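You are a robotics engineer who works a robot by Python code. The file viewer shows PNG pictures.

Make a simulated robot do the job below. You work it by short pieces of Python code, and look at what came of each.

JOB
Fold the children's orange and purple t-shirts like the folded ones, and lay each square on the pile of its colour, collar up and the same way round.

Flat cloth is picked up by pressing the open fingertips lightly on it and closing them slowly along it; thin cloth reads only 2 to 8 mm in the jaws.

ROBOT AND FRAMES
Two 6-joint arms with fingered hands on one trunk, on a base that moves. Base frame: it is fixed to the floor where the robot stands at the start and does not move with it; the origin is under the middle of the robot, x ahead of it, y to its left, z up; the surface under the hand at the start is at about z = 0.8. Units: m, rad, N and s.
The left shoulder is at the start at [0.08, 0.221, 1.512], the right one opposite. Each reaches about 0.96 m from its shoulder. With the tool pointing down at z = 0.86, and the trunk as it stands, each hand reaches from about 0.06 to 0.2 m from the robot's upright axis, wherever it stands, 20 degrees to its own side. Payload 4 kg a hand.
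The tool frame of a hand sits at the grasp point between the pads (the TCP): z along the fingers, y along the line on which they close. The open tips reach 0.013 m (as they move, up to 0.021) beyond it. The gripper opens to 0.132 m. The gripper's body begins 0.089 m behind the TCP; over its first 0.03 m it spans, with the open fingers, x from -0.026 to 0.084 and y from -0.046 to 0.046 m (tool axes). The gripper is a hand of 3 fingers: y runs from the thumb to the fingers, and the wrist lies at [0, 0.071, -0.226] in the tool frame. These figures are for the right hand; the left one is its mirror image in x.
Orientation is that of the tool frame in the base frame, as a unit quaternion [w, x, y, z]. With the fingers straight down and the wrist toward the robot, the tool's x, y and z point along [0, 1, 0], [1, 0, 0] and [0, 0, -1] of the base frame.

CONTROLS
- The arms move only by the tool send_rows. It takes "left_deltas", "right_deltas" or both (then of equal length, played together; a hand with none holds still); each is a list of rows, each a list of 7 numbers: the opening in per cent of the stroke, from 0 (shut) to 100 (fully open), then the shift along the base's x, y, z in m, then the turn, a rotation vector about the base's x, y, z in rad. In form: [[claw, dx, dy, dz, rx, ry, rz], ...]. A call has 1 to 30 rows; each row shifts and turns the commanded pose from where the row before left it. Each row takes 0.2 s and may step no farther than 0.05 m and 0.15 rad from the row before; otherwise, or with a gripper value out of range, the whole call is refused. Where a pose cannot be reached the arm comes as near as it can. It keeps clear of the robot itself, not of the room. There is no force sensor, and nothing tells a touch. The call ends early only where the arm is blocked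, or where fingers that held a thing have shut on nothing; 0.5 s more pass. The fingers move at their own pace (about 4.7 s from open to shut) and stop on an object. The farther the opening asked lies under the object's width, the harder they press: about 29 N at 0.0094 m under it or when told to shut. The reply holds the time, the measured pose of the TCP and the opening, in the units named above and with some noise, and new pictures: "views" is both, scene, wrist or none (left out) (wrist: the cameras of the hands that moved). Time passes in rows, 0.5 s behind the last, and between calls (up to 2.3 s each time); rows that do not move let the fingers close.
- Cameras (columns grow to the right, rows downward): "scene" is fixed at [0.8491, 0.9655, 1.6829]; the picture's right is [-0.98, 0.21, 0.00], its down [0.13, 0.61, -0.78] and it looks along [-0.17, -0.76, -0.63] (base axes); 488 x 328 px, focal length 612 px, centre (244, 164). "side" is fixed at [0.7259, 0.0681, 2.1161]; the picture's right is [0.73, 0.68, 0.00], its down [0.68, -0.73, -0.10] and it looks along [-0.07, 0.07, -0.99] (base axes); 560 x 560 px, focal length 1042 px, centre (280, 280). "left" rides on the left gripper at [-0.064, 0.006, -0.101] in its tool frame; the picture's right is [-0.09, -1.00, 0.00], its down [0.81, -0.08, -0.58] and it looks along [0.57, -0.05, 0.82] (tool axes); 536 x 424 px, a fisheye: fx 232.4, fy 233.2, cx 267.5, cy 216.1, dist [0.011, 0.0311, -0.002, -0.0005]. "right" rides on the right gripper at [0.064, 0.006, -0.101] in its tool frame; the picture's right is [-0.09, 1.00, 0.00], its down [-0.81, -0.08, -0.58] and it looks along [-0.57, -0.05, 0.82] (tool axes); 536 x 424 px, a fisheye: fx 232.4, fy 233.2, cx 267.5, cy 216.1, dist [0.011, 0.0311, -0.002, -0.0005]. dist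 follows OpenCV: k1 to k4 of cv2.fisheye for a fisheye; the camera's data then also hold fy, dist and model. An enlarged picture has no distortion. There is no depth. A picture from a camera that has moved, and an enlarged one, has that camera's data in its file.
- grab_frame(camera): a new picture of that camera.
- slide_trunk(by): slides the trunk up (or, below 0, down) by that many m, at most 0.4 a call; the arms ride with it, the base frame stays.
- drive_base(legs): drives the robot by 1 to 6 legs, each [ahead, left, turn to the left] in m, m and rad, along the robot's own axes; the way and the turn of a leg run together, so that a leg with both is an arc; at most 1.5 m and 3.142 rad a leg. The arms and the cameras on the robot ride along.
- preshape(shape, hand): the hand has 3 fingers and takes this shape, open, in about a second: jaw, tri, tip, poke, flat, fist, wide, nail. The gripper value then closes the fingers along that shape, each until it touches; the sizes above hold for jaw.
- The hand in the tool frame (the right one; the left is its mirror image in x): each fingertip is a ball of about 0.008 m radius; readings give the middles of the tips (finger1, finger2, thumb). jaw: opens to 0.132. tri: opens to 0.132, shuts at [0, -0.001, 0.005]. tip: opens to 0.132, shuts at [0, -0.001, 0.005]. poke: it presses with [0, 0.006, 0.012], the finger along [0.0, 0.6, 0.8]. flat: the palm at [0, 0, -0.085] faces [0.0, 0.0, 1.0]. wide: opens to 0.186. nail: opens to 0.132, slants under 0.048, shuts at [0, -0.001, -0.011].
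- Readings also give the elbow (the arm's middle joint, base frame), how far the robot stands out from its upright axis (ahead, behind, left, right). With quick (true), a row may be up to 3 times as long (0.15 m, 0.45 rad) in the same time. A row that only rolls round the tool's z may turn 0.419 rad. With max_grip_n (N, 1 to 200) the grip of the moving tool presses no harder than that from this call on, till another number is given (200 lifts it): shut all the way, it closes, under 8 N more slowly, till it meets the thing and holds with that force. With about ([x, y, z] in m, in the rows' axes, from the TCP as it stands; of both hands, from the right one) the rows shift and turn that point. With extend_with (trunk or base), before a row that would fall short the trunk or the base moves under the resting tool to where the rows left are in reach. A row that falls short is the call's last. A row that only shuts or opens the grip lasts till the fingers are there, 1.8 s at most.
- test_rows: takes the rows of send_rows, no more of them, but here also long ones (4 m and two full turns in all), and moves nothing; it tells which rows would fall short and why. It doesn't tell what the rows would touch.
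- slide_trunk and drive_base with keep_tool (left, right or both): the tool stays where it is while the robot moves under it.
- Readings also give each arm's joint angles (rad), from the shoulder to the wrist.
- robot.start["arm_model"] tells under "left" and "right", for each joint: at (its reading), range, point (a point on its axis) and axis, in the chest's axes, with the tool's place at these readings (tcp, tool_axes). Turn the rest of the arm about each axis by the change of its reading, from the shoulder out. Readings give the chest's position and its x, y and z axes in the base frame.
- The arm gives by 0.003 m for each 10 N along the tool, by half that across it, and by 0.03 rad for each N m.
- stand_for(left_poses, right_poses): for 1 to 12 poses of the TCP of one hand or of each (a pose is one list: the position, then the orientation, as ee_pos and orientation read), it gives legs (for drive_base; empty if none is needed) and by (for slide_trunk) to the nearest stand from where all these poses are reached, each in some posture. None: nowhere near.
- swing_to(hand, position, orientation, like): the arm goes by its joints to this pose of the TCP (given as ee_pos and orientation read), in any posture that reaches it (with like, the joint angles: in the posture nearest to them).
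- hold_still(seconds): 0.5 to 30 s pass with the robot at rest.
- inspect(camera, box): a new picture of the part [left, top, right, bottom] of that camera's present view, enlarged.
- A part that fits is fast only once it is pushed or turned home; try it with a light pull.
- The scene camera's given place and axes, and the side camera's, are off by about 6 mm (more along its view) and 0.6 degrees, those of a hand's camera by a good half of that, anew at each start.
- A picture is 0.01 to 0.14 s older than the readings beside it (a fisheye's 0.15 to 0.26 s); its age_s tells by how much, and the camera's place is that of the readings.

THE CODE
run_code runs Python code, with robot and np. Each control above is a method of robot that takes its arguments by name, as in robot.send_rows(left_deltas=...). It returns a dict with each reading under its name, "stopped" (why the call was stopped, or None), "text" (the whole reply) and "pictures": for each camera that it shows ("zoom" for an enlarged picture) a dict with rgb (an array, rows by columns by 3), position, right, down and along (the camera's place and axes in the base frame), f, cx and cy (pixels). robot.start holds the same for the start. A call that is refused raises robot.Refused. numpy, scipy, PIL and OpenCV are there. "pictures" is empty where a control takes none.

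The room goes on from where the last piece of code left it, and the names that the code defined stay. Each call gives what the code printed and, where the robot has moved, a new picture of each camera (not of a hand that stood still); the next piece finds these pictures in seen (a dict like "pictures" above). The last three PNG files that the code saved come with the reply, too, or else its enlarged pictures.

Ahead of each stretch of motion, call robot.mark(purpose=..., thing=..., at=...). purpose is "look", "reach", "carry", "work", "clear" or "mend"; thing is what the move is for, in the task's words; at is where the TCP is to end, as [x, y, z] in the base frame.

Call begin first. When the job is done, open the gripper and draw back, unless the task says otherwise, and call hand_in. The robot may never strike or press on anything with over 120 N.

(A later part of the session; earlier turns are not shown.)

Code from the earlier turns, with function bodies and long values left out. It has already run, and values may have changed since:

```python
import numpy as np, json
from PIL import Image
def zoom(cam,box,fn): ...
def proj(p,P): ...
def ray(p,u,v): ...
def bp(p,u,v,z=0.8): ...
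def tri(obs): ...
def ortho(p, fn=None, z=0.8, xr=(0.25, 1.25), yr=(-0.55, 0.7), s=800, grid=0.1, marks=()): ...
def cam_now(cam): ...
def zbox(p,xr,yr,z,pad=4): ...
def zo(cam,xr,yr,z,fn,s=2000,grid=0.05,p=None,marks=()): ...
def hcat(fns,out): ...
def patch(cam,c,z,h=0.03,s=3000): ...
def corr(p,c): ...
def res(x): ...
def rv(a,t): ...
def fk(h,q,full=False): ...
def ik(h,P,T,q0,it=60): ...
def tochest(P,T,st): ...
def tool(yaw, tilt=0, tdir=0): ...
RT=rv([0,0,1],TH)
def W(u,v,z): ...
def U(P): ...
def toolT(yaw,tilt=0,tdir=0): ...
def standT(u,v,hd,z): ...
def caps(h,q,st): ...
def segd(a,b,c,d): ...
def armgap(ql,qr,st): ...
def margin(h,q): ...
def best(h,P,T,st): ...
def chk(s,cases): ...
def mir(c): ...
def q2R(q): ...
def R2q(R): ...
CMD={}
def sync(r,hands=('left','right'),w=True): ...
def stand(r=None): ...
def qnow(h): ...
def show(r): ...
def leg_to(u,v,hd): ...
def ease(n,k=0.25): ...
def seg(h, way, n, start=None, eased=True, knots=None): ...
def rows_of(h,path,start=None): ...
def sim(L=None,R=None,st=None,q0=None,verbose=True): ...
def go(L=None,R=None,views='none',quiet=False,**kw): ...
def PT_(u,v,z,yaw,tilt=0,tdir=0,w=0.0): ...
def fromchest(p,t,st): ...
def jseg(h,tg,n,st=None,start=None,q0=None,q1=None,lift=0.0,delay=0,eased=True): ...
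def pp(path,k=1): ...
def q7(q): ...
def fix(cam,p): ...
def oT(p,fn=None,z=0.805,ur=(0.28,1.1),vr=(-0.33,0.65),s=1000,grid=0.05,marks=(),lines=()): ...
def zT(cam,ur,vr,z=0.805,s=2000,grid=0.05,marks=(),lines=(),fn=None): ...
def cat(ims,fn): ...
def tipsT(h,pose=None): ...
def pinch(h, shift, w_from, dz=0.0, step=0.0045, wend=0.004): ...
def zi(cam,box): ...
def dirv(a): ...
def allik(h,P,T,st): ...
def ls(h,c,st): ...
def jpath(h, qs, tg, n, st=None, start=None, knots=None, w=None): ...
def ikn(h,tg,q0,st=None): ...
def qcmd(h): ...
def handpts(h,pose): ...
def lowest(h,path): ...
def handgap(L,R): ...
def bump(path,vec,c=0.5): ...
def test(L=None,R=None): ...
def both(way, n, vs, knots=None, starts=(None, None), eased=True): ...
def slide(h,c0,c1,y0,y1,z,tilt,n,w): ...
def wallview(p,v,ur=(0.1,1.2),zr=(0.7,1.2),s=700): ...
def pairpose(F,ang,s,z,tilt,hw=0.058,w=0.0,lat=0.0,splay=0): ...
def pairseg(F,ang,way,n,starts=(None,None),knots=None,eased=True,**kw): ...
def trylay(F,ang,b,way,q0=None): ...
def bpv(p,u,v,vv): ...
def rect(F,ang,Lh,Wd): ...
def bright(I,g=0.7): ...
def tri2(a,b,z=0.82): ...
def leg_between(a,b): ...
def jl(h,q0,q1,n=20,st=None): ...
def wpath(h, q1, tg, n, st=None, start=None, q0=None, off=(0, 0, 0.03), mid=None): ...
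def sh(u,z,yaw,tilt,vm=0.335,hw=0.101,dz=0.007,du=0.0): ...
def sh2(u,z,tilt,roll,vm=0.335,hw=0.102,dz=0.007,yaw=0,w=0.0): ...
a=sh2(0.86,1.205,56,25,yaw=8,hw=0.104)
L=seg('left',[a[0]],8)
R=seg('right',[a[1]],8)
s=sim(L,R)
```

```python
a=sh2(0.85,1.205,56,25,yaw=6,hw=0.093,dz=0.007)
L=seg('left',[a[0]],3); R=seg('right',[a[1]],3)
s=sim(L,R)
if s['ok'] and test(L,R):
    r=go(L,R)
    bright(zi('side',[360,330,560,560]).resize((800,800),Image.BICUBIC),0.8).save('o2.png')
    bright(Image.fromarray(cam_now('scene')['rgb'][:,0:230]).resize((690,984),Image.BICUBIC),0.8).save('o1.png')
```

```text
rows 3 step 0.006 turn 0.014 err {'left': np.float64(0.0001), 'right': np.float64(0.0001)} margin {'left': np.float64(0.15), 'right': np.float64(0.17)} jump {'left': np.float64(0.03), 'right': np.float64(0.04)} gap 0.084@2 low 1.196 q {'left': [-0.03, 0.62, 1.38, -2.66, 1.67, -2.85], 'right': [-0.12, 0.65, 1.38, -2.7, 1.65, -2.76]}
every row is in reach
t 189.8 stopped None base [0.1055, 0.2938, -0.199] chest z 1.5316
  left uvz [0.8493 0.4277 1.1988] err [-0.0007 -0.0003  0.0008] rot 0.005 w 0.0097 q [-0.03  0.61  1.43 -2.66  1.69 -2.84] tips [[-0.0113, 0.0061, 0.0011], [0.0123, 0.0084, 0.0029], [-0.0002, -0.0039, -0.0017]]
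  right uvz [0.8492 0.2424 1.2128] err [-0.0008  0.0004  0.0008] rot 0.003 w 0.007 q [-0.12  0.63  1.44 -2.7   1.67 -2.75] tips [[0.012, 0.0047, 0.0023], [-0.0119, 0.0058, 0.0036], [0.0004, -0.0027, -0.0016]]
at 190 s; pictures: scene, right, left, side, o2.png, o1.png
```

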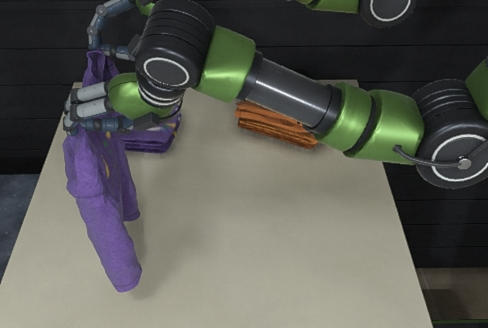

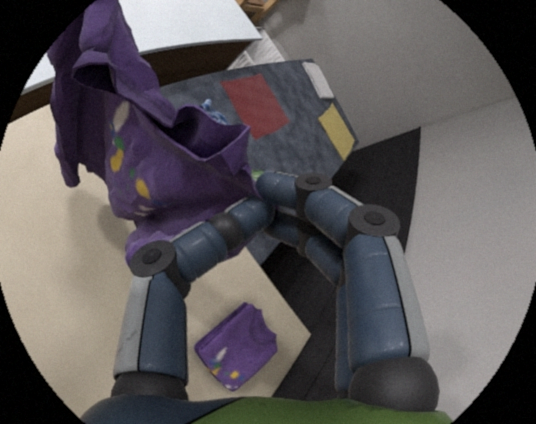

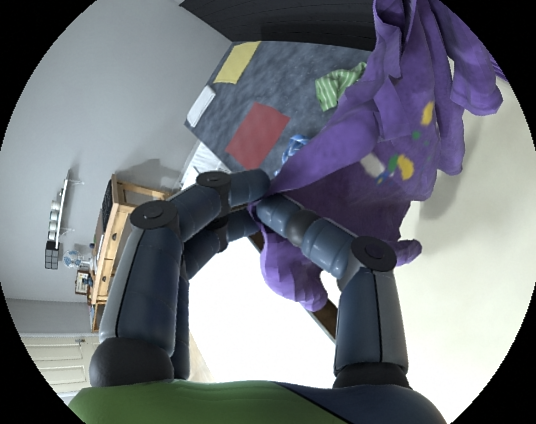

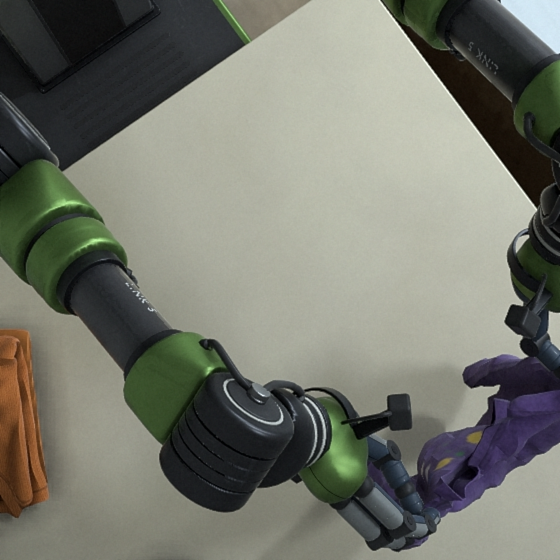

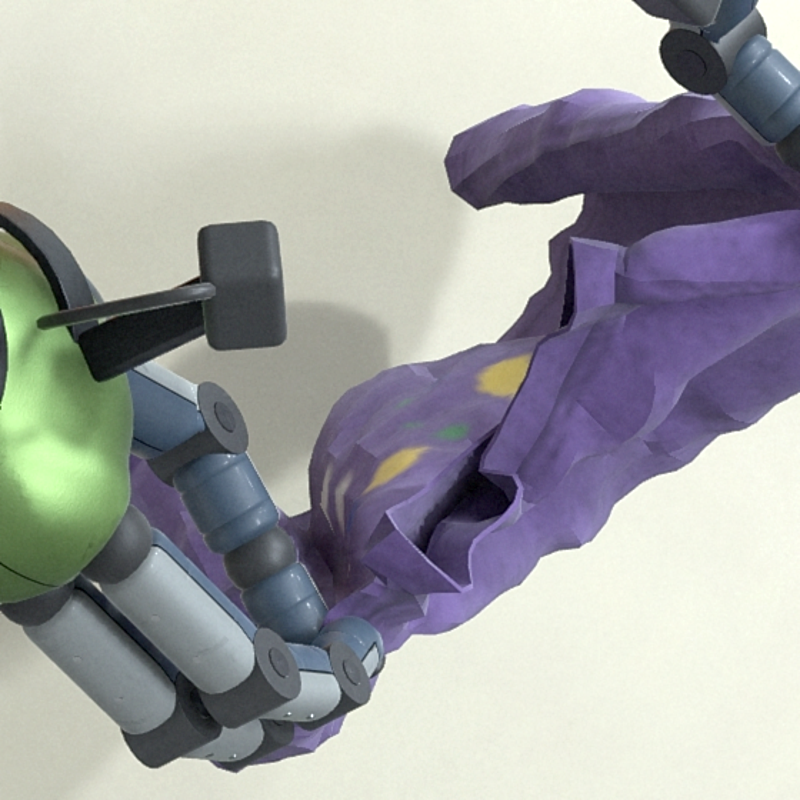

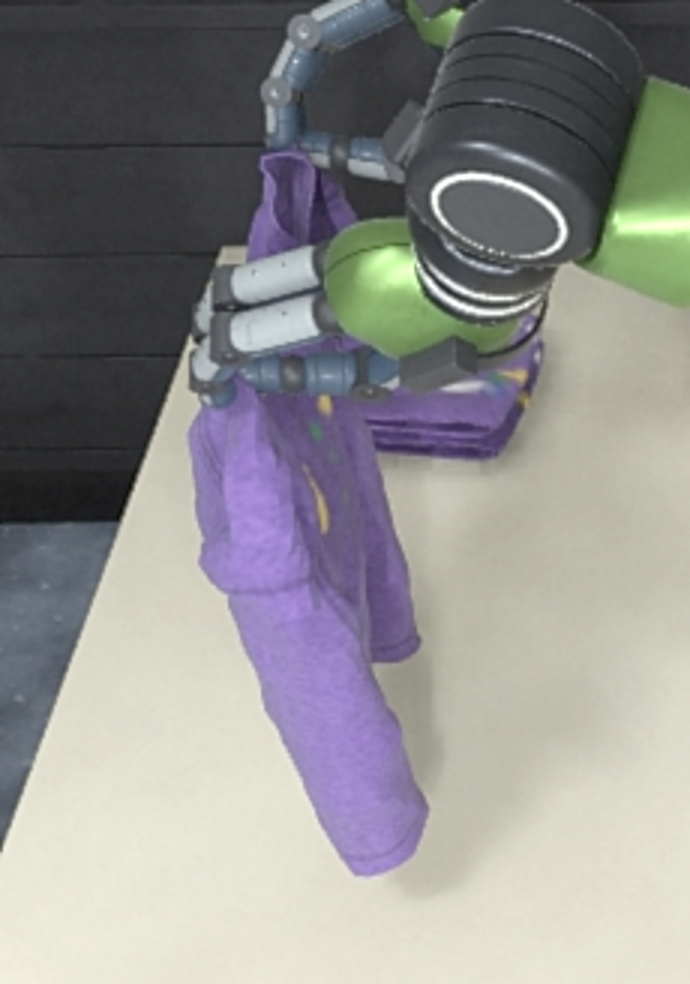

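```python
sc=fix('scene',seen['scene']); print([bpv(sc,123,292,v) for v in(0.40,0.43,0.46)])
way=[sh2(0.86,1.195,56,25,vm=0.375,yaw=8,hw=0.107),sh2(0.85,1.15,55,25,vm=0.365,yaw=8,hw=0.107),sh2(0.815,1.125,54,24,vm=0.325,yaw=10,hw=0.107),sh2(0.70,1.06,50,22,vm=0.325,yaw=14,hw=0.106)]
L=seg('left',[w[0] for w in way],17); R=seg('right',[w[1] for w in way],17)
s=sim(L,R)
if s['ok'] and test(L,R):
    robot.mark(purpose='carry',thing='purple t-shirt: lay it out back up',at=R[-1][0].tolist())
    r=go(L,R)
    bright(zi('side',[280,250,560,530]).resize((800,800),Image.BICUBIC),0.8).save('o2.png')
    bright(Image.fromarray(cam_now('scene')['rgb'][:,60:290]).resize((690,984),Image.BICUBIC),0.8).save('o1.png')
```

```text
[array([0.8425, 0.4   , 0.8083]), array([0.8341, 0.43  , 0.8452]), array([0.8256, 0.46  , 0.8822])]
rows 17 step 0.026 turn 0.016 err {'left': np.float64(0.0002), 'right': np.float64(0.0002)} margin {'left': np.float64(0.05), 'right': np.float64(0.16)} jump {'left': np.float64(0.06), 'right': np.float64(0.07)} gap 0.087@0 low 1.080 q {'left': [-0.02, 0.18, 1.67, -2.61, 1.62, -2.82], 'right': [-0.1, 0.19, 1.69, -2.63, 1.62, -2.74]}
every row is in reach
t 194.3 stopped None base [0.1055, 0.2938, -0.199] chest z 1.5316
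  left uvz [0.6986 0.4301 1.0534] err [-0.0014 -0.0009  0.0004] rot 0.004 w 0.0097 q [-0.02  0.16  1.7  -2.61  1.63 -2.82] tips [[-0.0113, 0.0061, 0.0011], [0.0123, 0.0084, 0.0029], [-0.0002, -0.0039, -0.0017]]
  right uvz [0.6988 0.2194 1.0677] err [-0.0012  0.0004  0.0007] rot 0.006 w 0.007 q [-0.1   0.18  1.73 -2.64  1.62 -2.74] tips [[0.012, 0.0047, 0.0023], [-0.0119, 0.0058, 0.0036], [0.0004, -0.0027, -0.0016]]
at 195 s; pictures: scene, right, left, side, o2.png, o1.png
```

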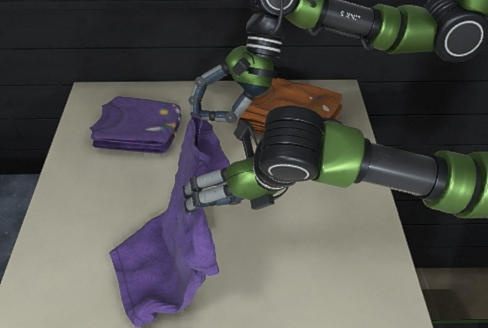

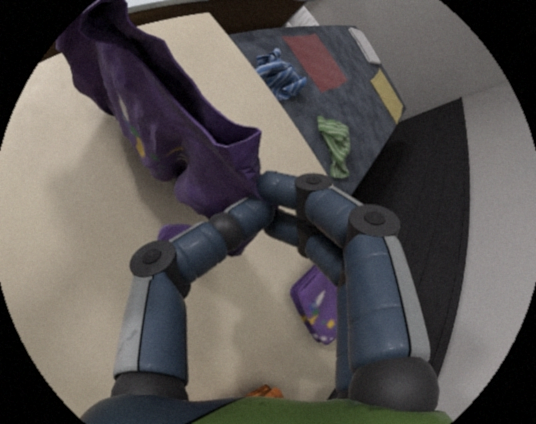

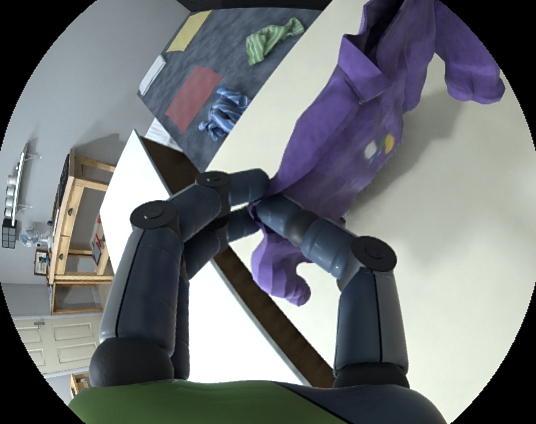

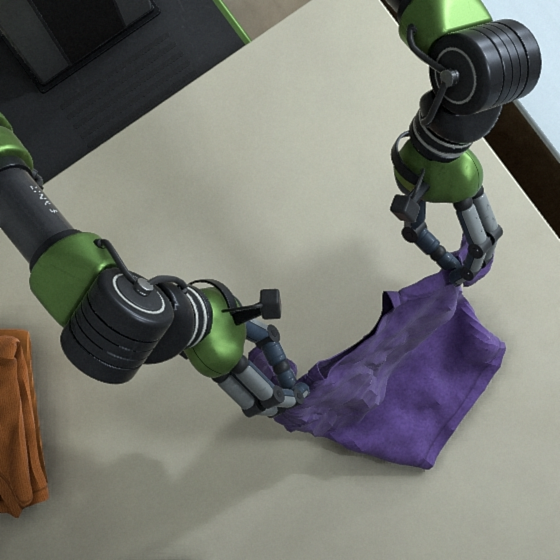

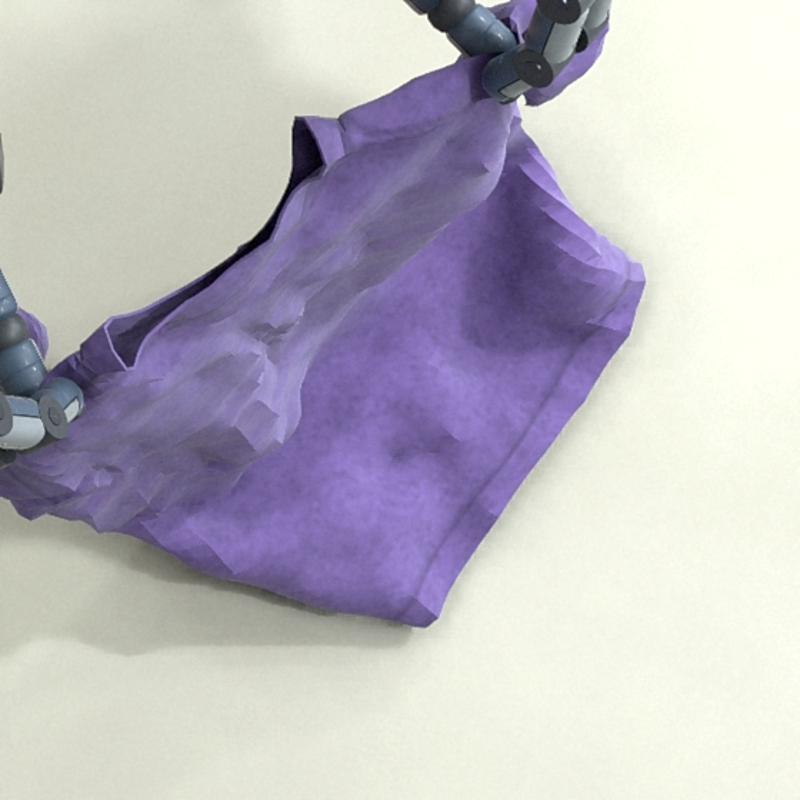

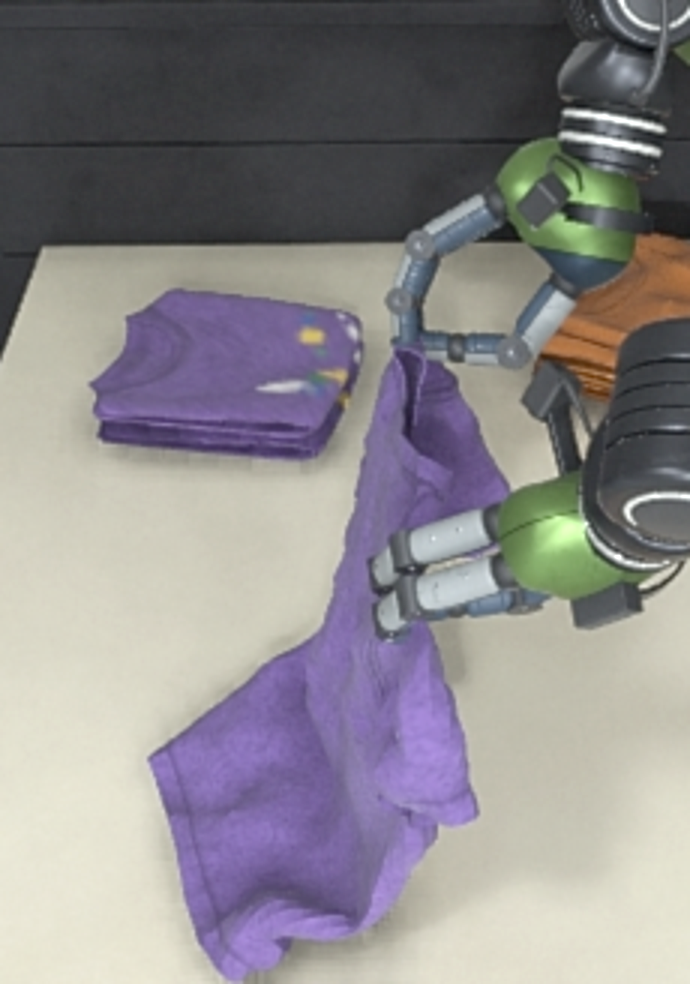

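```python
cat([bright(zi('right',[120,100,280,260]).resize((800,800),Image.BICUBIC)),zi('left',[290,0,520,240]).resize((800,800),Image.BICUBIC)],'o2.png')
cat([bright(zT('side',(0.66,0.96),(0.15,0.55),0.808,s=2000),0.85),bright(zT('scene',(0.66,0.96),(0.15,0.55),0.808,s=2000),0.85)],'o1.png')
bright(zi('scene',[95,225,235,328]).resize((976,656),Image.BICUBIC),0.8).save('o3.png')
```

```text
at 196 s; pictures: o2.png, o1.png, o3.png
```

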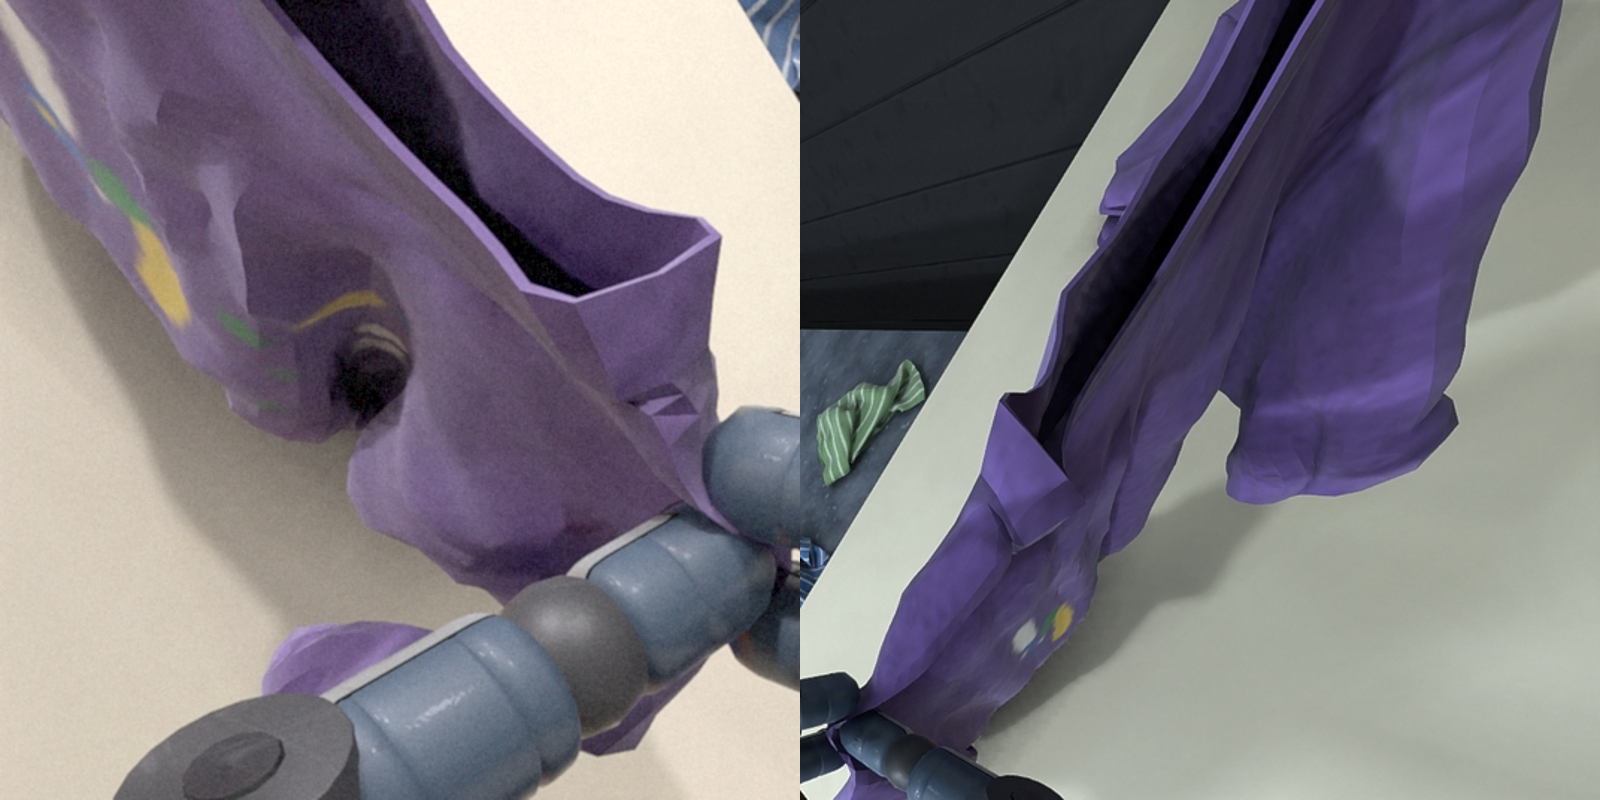

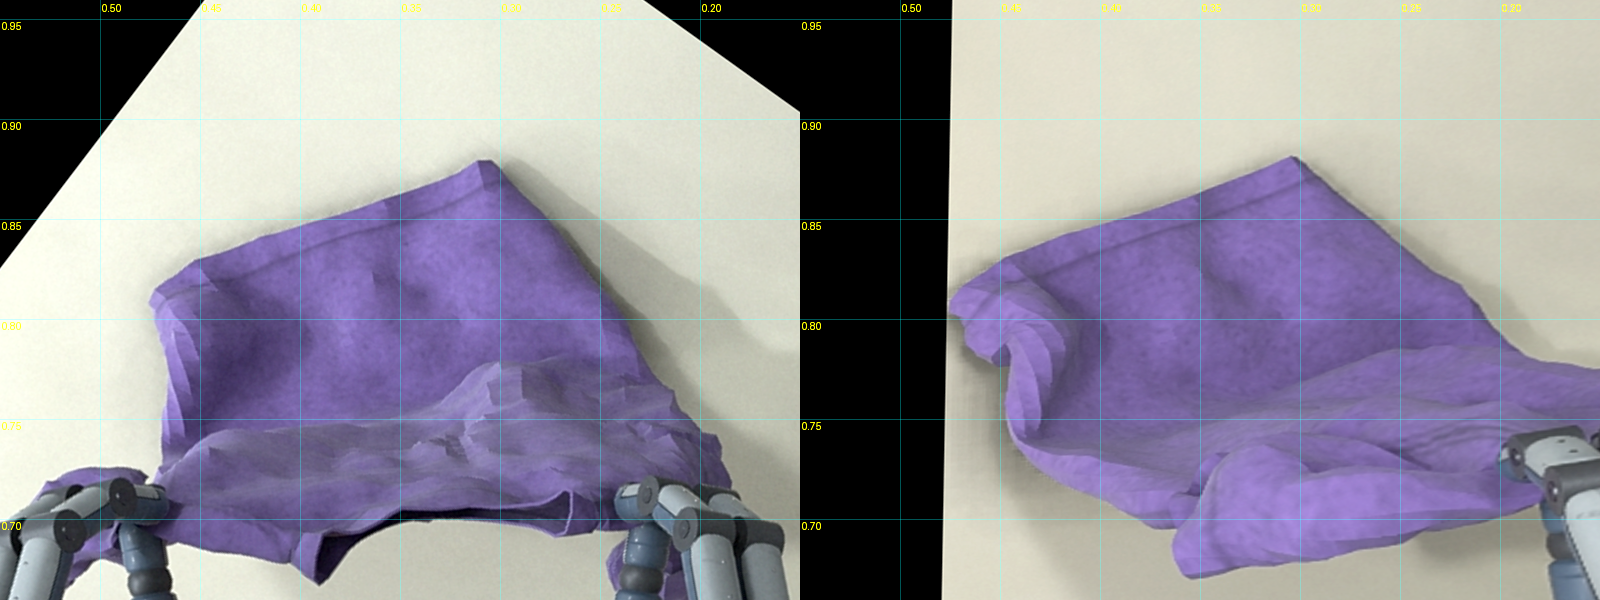

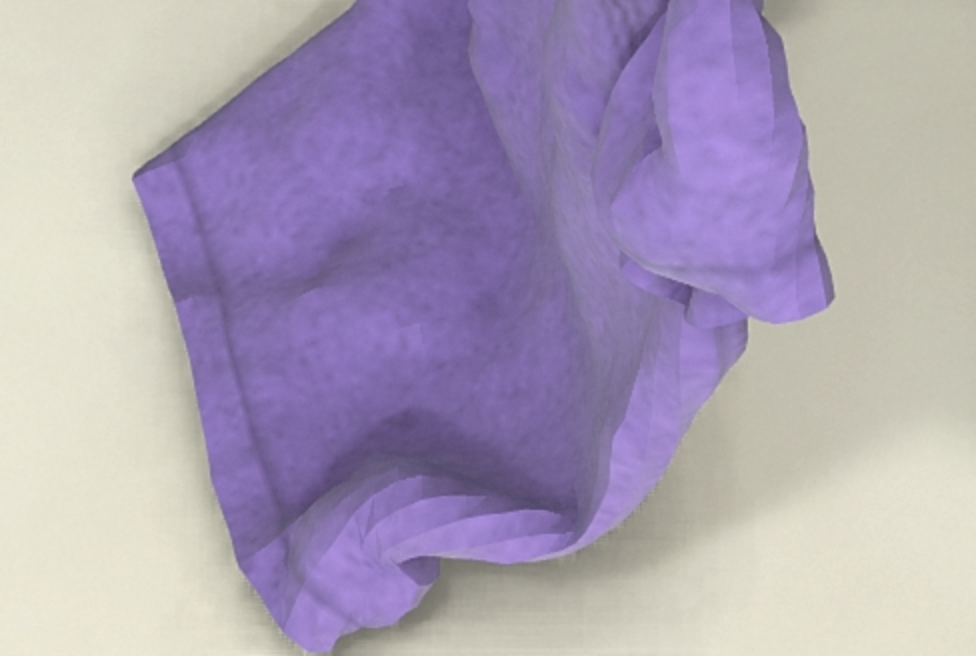

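```python
way=[sh2(0.52,1.03,48,18,vm=0.33,yaw=24,hw=0.106),sh2(0.53,0.985,38,14,vm=0.33,yaw=32,hw=0.106),sh2(0.62,0.905,24,8,vm=0.33,yaw=42,hw=0.106,dz=0.003),sh2(0.685,0.842,16,4,vm=0.33,yaw=48,hw=0.106,dz=0)]
L=seg('left',[w[0] for w in way],19); R=seg('right',[w[1] for w in way],19)
s=sim(L,R)
if s['ok'] and test(L,R):
    robot.mark(purpose='mend',thing='purple t-shirt: set it down to take it wider, by the cuffs',at=R[-1][0].tolist())
    r=go(L,R)
    cat([bright(zT('side',(0.4,0.8),(0.1,0.58),0.812,s=1700),0.85),bright(zT('scene',(0.4,0.8),(0.1,0.5),0.812,s=1700),0.85)],'o1.png')
```

```text
rows 19 step 0.034 turn 0.094 err {'left': np.float64(0.0002), 'right': np.float64(0.0002)} margin {'left': np.float64(0.19), 'right': np.float64(0.23)} jump {'left': np.float64(0.18), 'right': np.float64(0.2)} gap 0.106@18 low 0.914 q {'left': [-0.04, 0.63, 0.49, -2.55, 1.37, -2.54], 'right': [-0.13, 0.67, 0.41, -2.53, 1.3, -2.5]}
every row is in reach
t 199.9 stopped None base [0.1055, 0.2938, -0.199] chest z 1.5316
  left uvz [0.6844 0.4351 0.8414] err [-0.0006 -0.0009 -0.0006] rot 0.007 w 0.0097 q [-0.04  0.56  0.62 -2.56  1.42 -2.5 ] tips [[-0.012, 0.0065, 0.0027], [0.0123, 0.0084, 0.0029], [-0.0002, -0.0039, -0.0017]]
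  right uvz [0.6842 0.2246 0.8426] err [-0.0008  0.0006  0.0006] rot 0.004 w 0.0065 q [-0.13  0.58  0.59 -2.54  1.36 -2.44] tips [[0.0123, 0.0064, 0.0035], [-0.0118, 0.0059, 0.0031], [0.0004, -0.0027, -0.0016]]
at 200 s; pictures: scene, right, left, side, o1.png
```

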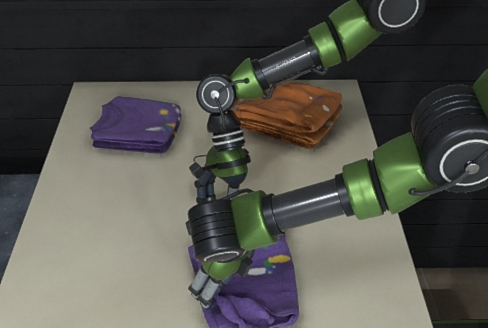

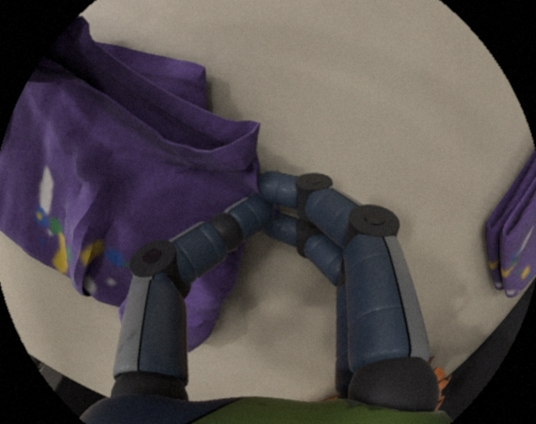

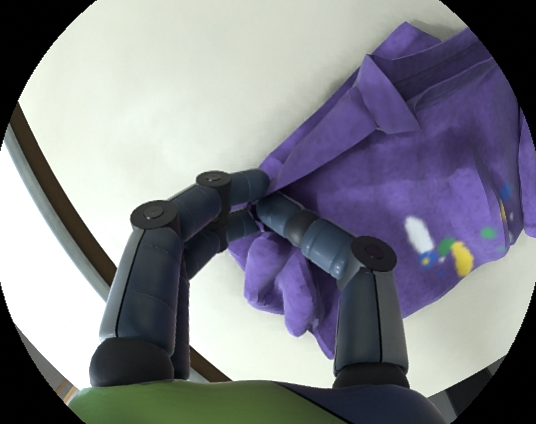

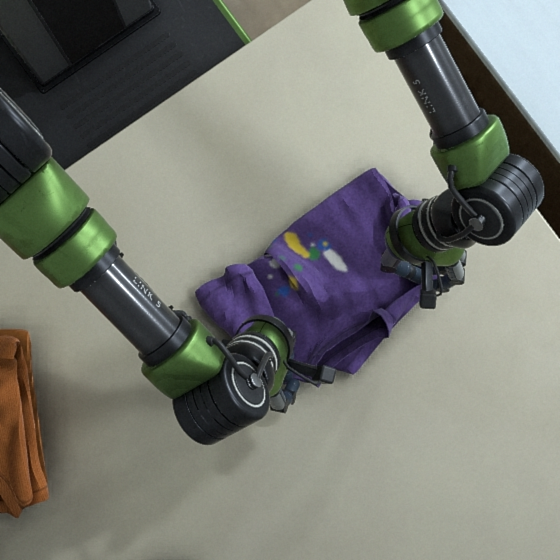

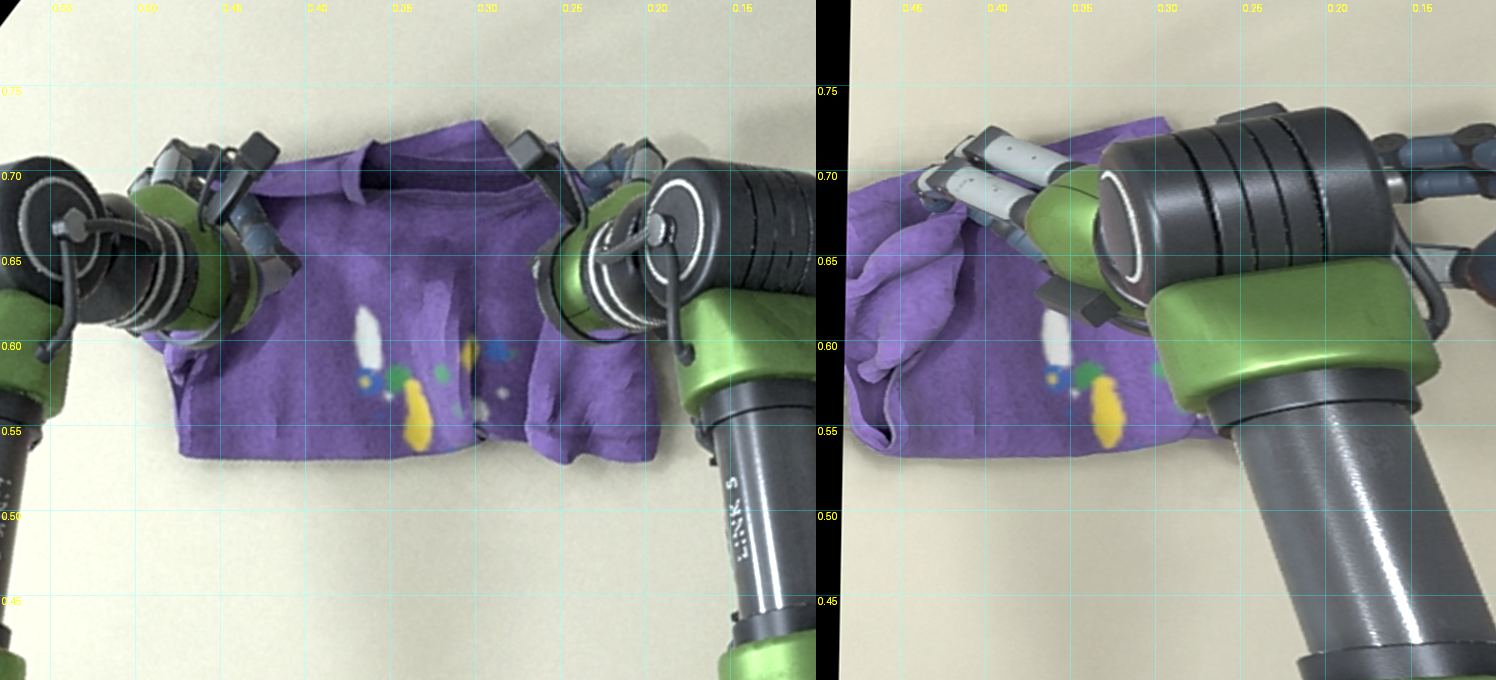

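```python
wo=0.03
L=[(*CMD['left'][:2],wo)]*4; R=[(*CMD['right'][:2],wo)]*4
L+=seg('left',[PT_(0.68,0.44,0.885,55,12,0,wo),PT_(0.57,0.50,0.90,105,0,0,wo)],12,knots=[0,0.28,1]); R+=seg('right',[PT_(0.68,0.22,0.885,-55,12,0,wo),PT_(0.53,0.19,0.89,-115,0,0,wo)],12,knots=[0,0.28,1])
s=sim(L,R)
if s['ok'] and test(L,R):
    robot.mark(purpose='reach',thing='purple t-shirt, top corners of both cuffs',at=W(0.54,0.2,0.82).tolist())
    r=go(L,R)
    cat([zi('left',[130,40,430,320]).resize((800,800),Image.BICUBIC),bright(zi('right',[90,40,390,320]).resize((800,800),Image.BICUBIC))],'o2.png')
    cat([bright(zT('side',(0.48,0.76),(0.14,0.56),0.815,s=2000),0.85),bright(zT('scene',(0.48,0.76),(0.14,0.5),0.815,s=2000),0.85)],'o1.png')
```

```text
rows 16 step 0.028 turn 0.153 err {'left': np.float64(0.0001), 'right': np.float64(0.0001)} margin {'left': np.float64(0.29), 'right': np.float64(0.31)} jump {'left': np.float64(0.13), 'right': np.float64(0.18)} gap 0.106@0 low 0.914 q {'left': [0.09, 0.12, 1.44, -2.45, 1.46, -1.44], 'right': [-0.11, -0.01, 1.57, -2.52, 1.23, -1.15]}
at 200 s; pictures: none, as the robot has not moved
```

```python
L=[(*CMD['left'][:2],wo)]*4; R=[(*CMD['right'][:2],wo)]*4
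L+=seg('left',[PT_(0.68,0.44,0.885,55,12,0,wo),PT_(0.57,0.50,0.90,105,0,0,wo)],14,knots=[0,0.25,1]); R+=seg('right',[PT_(0.68,0.22,0.885,-55,12,0,wo),PT_(0.53,0.19,0.89,-115,0,0,wo)],14,knots=[0,0.25,1])
s=sim(L,R)
if s['ok'] and test(L,R):
    robot.mark(purpose='reach',thing='purple t-shirt, top corners of both cuffs',at=W(0.54,0.2,0.82).tolist())
    r=go(L,R)
    cat([zi('left',[130,40,430,320]).resize((800,800),Image.BICUBIC),bright(zi('right',[90,40,390,320]).resize((800,800),Image.BICUBIC))],'o2.png')
    cat([bright(zT('side',(0.48,0.76),(0.14,0.56),0.815,s=2000),0.85),bright(zT('scene',(0.48,0.76),(0.14,0.5),0.815,s=2000),0.85)],'o1.png')
```

```text
rows 18 step 0.025 turn 0.125 err {'left': np.float64(0.0001), 'right': np.float64(0.0)} margin {'left': np.float64(0.29), 'right': np.float64(0.3)} jump {'left': np.float64(0.13), 'right': np.float64(0.18)} gap 0.106@0 low 0.914 q {'left': [0.09, 0.12, 1.44, -2.45, 1.46, -1.44], 'right': [-0.11, -0.01, 1.57, -2.52, 1.23, -1.15]}
every row is in reach
t 205.1 stopped None base [0.1055, 0.2938, -0.199] chest z 1.5316
  left uvz [0.5688 0.4993 0.9001] err [-0.0012 -0.0007  0.0001] rot 0.005 w 0.0308 q [ 0.09  0.11  1.47 -2.45  1.46 -1.44] tips [[-0.0121, 0.022, 0.0042], [0.0128, 0.0227, 0.0046], [-0.0002, -0.0244, 0.0039]]
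  right uvz [0.5285 0.1901 0.8911] err [-0.0015  0.0001  0.0011] rot 0.004 w 0.03 q [-0.11 -0.03  1.6  -2.52  1.23 -1.14] tips [[0.0118, 0.0229, 0.0056], [-0.0126, 0.0224, 0.0053], [-0.0001, -0.0254, 0.0042]]
at 205 s; pictures: scene, right, left, side, o2.png, o1.png
```

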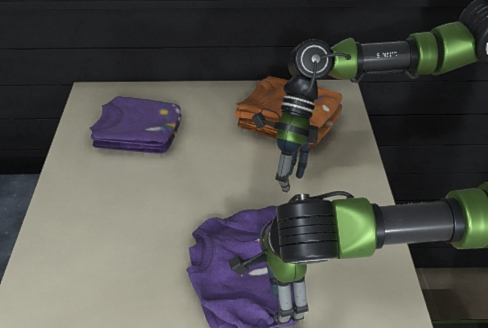

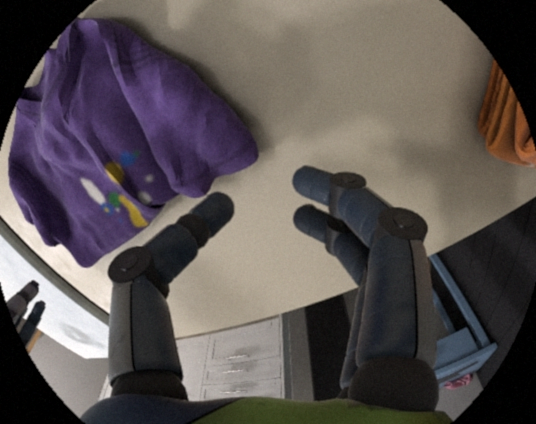

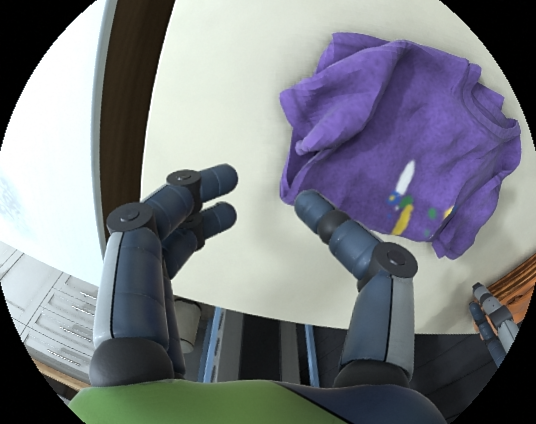

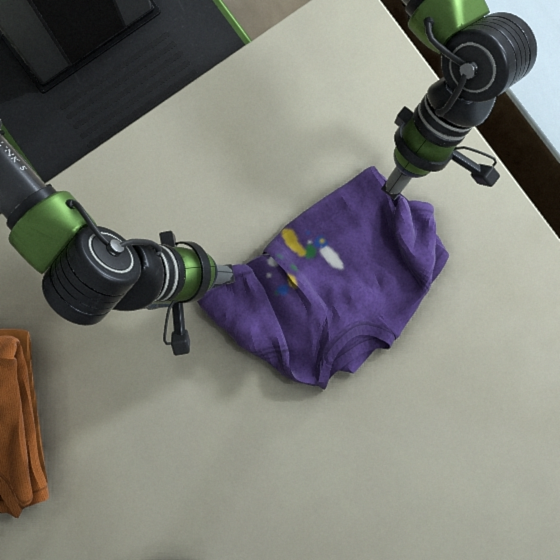

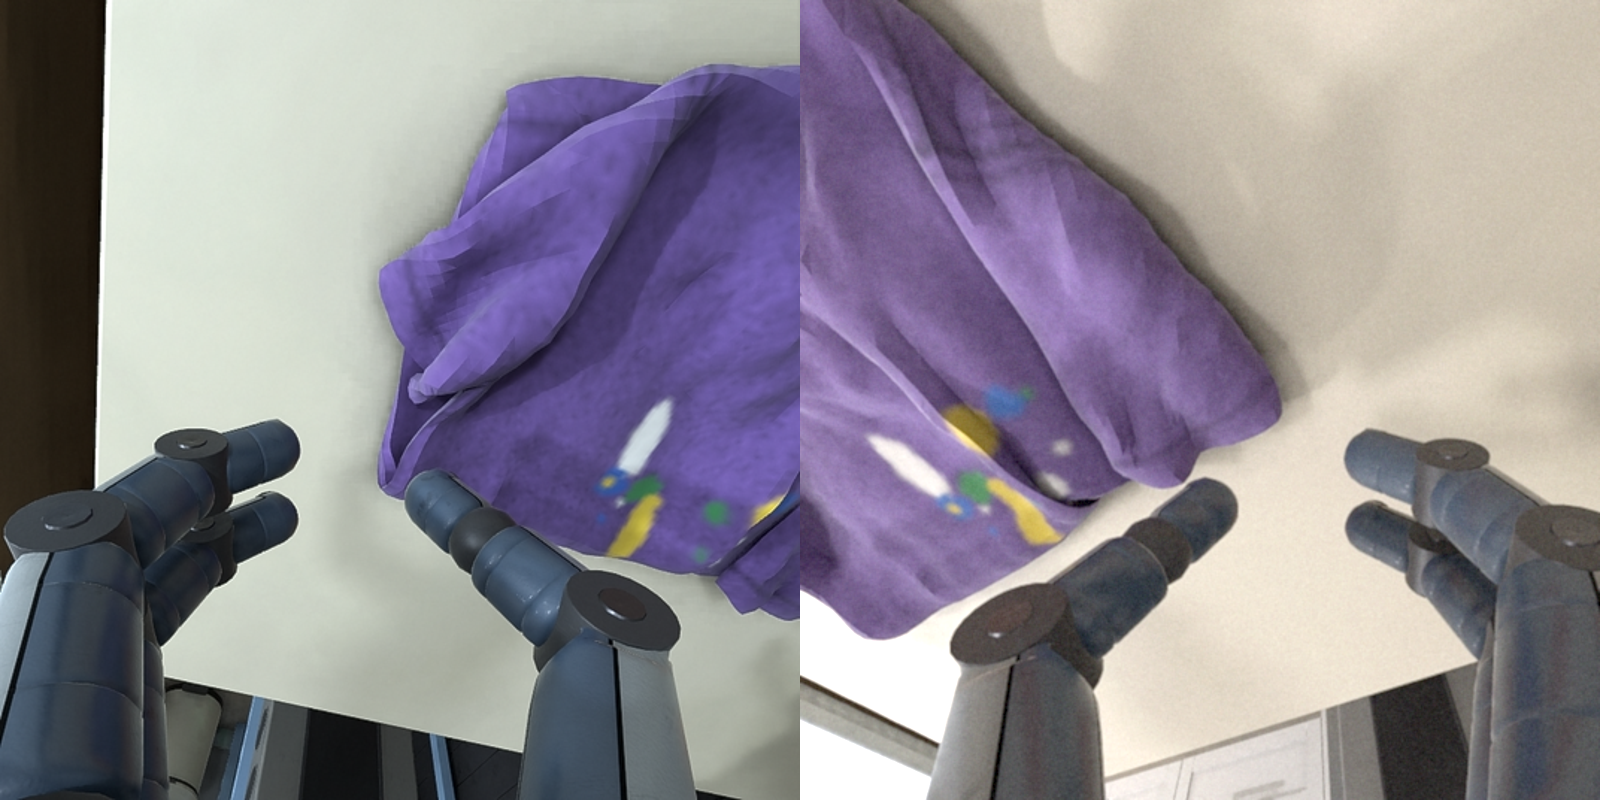

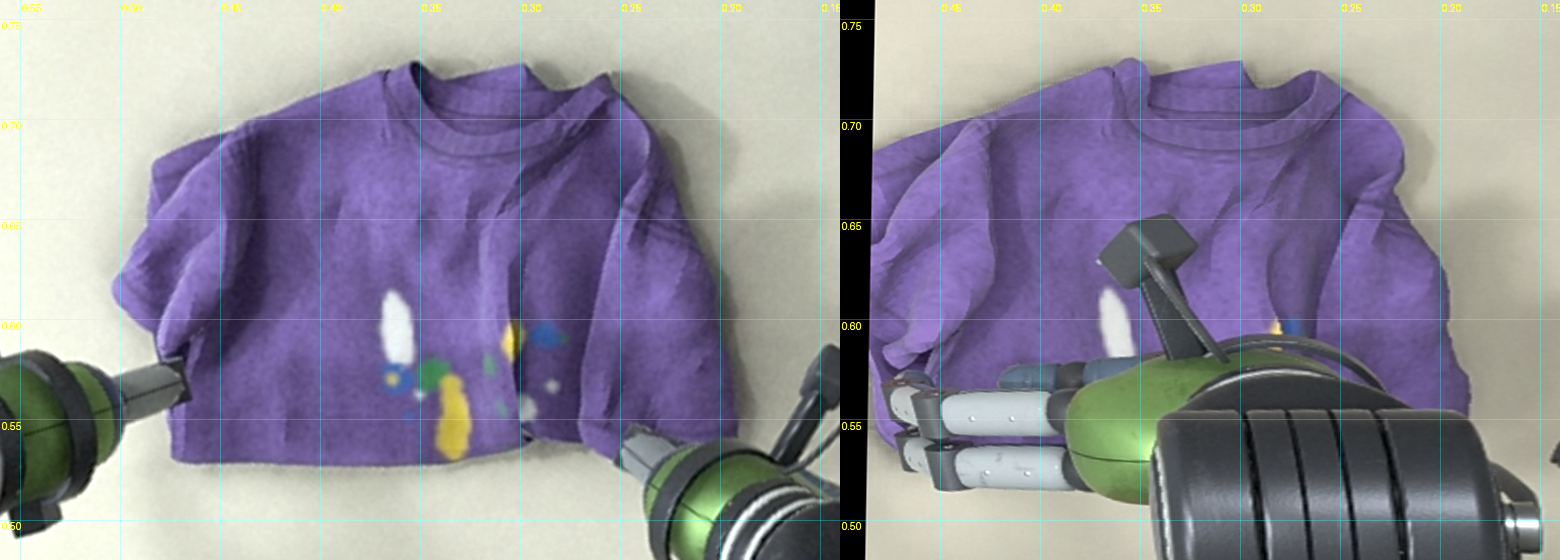

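```python
def zp(cam,box): return fix(cam,robot.inspect(camera=cam,box=box)['pictures']['zoom'])
ZL=zp('left',[265,80,385,200]); ZR=zp('right',[160,115,275,230]); ZSl=zp('side',[370,170,460,260]); ZSr=zp('side',[185,240,275,330]); ZC=zp('scene',[225,285,300,328])
cat([Image.fromarray(ZL['rgb']),bright(Image.fromarray(ZSl['rgb']),0.85),bright(Image.fromarray(ZC['rgb']),0.85)],'o1.png')
cat([bright(Image.fromarray(ZR['rgb'])),bright(Image.fromarray(ZSr['rgb']),0.85)],'o2.png')
cat([oT(ZL,None,0.83,(0.54,0.68),(0.40,0.54),4000,0.02),bright(oT(ZSl,None,0.83,(0.54,0.68),(0.40,0.54),4000,0.02),0.85),bright(oT(ZR,None,0.825,(0.50,0.64),(0.17,0.31),4000,0.02))],'o3.png')
```

```text
at 205 s; pictures: o1.png, o2.png, o3.png
```

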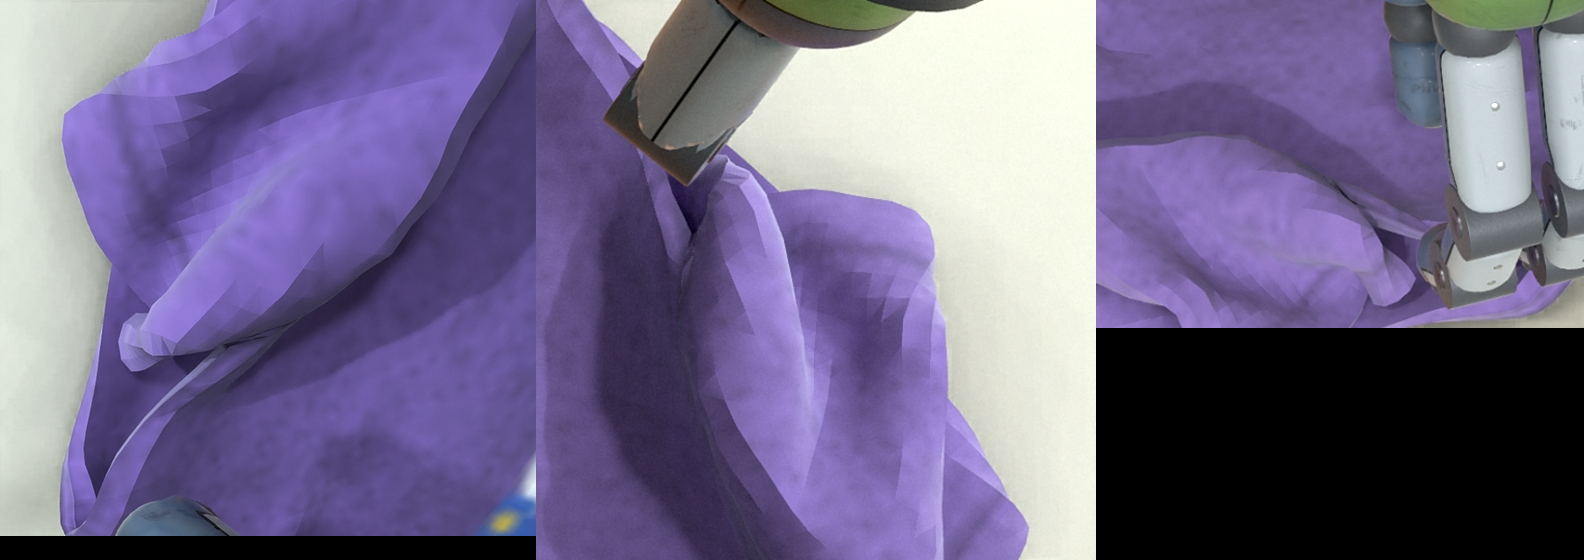

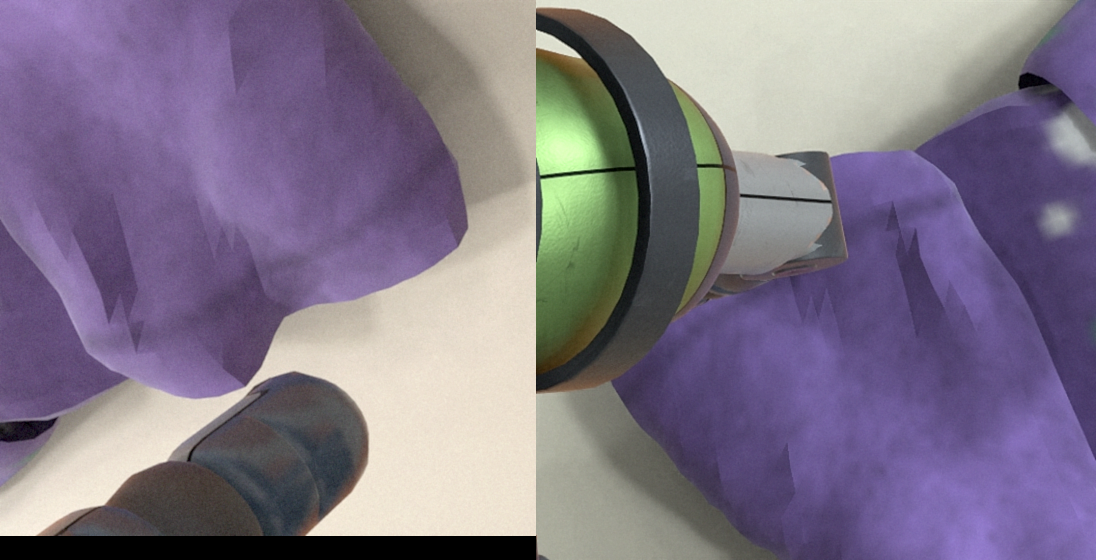

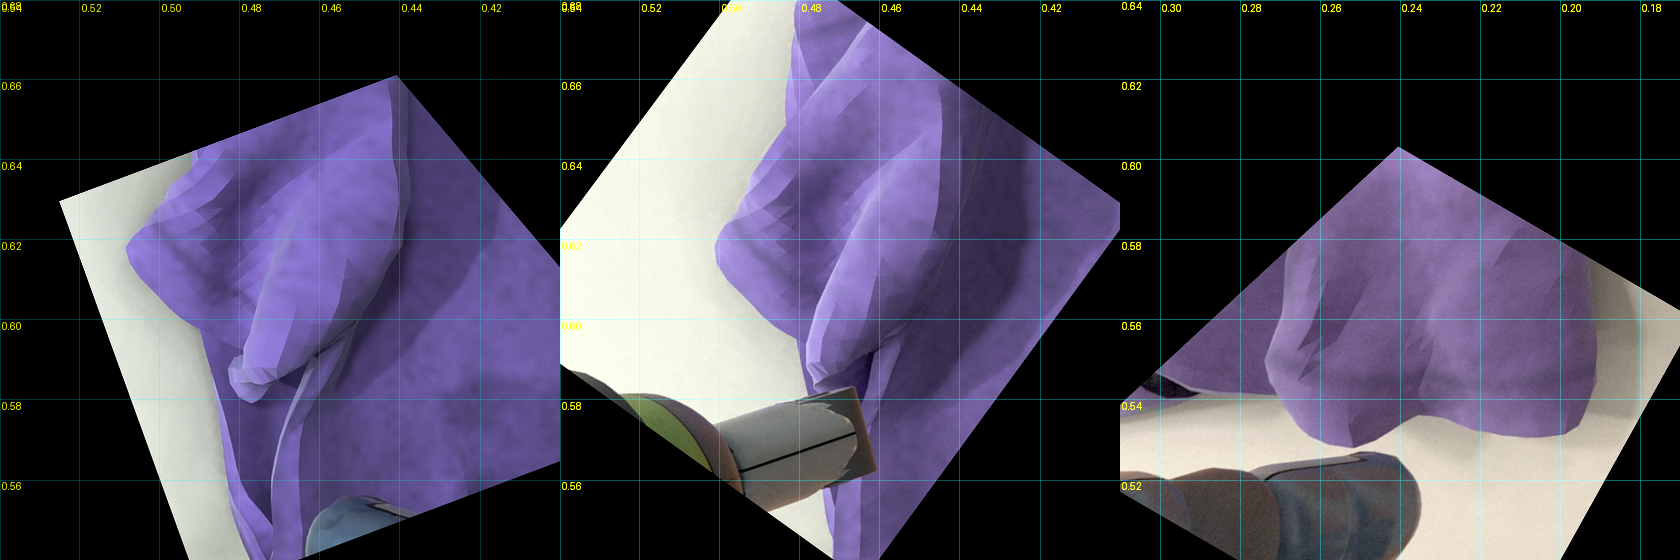

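```python
from PIL import Image
ims=[]
for c in ['scene','side','left','right']:
    p=robot.grab_frame(camera=c)['pictures'][c]
    ims.append(Image.fromarray(p['rgb']))
W_=Image.new('RGB',(1100,990))
W_.paste(ims[0],(0,0));W_.paste(ims[1],(540,0));W_.paste(ims[2],(0,565));W_.paste(ims[3],(540,565))
W_.save('all.png')
```

```text
at 205 s; pictures: all.png
```

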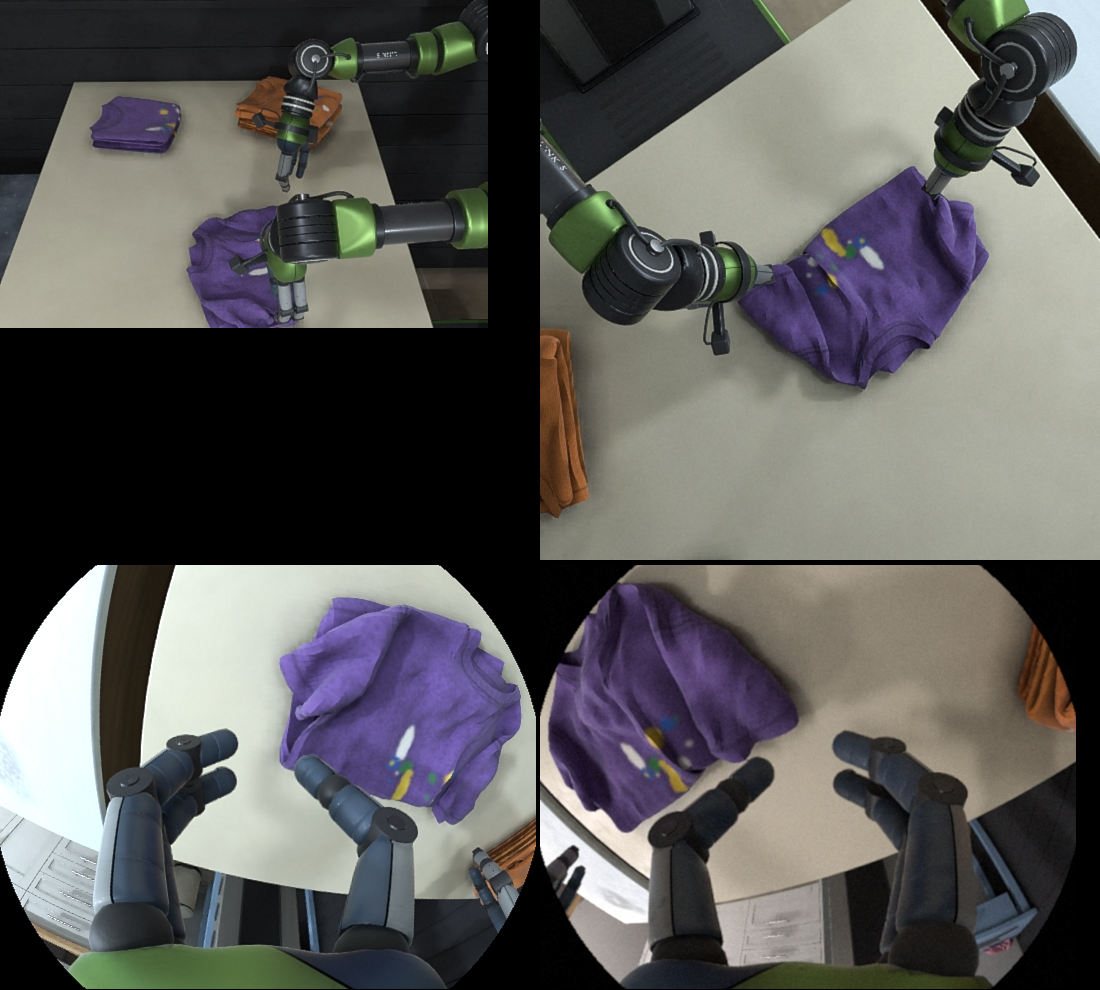

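```python
a=zT('side',(0.46,0.82),(0.12,0.58),z=0.82,s=2200,grid=0.05,fn='zs.png')
cat([zi('left',[250,20,536,280]),zi('right',[0,10,290,280])],'hands.png')
```

```text
at 205 s; pictures: zs.png, hands.png
```

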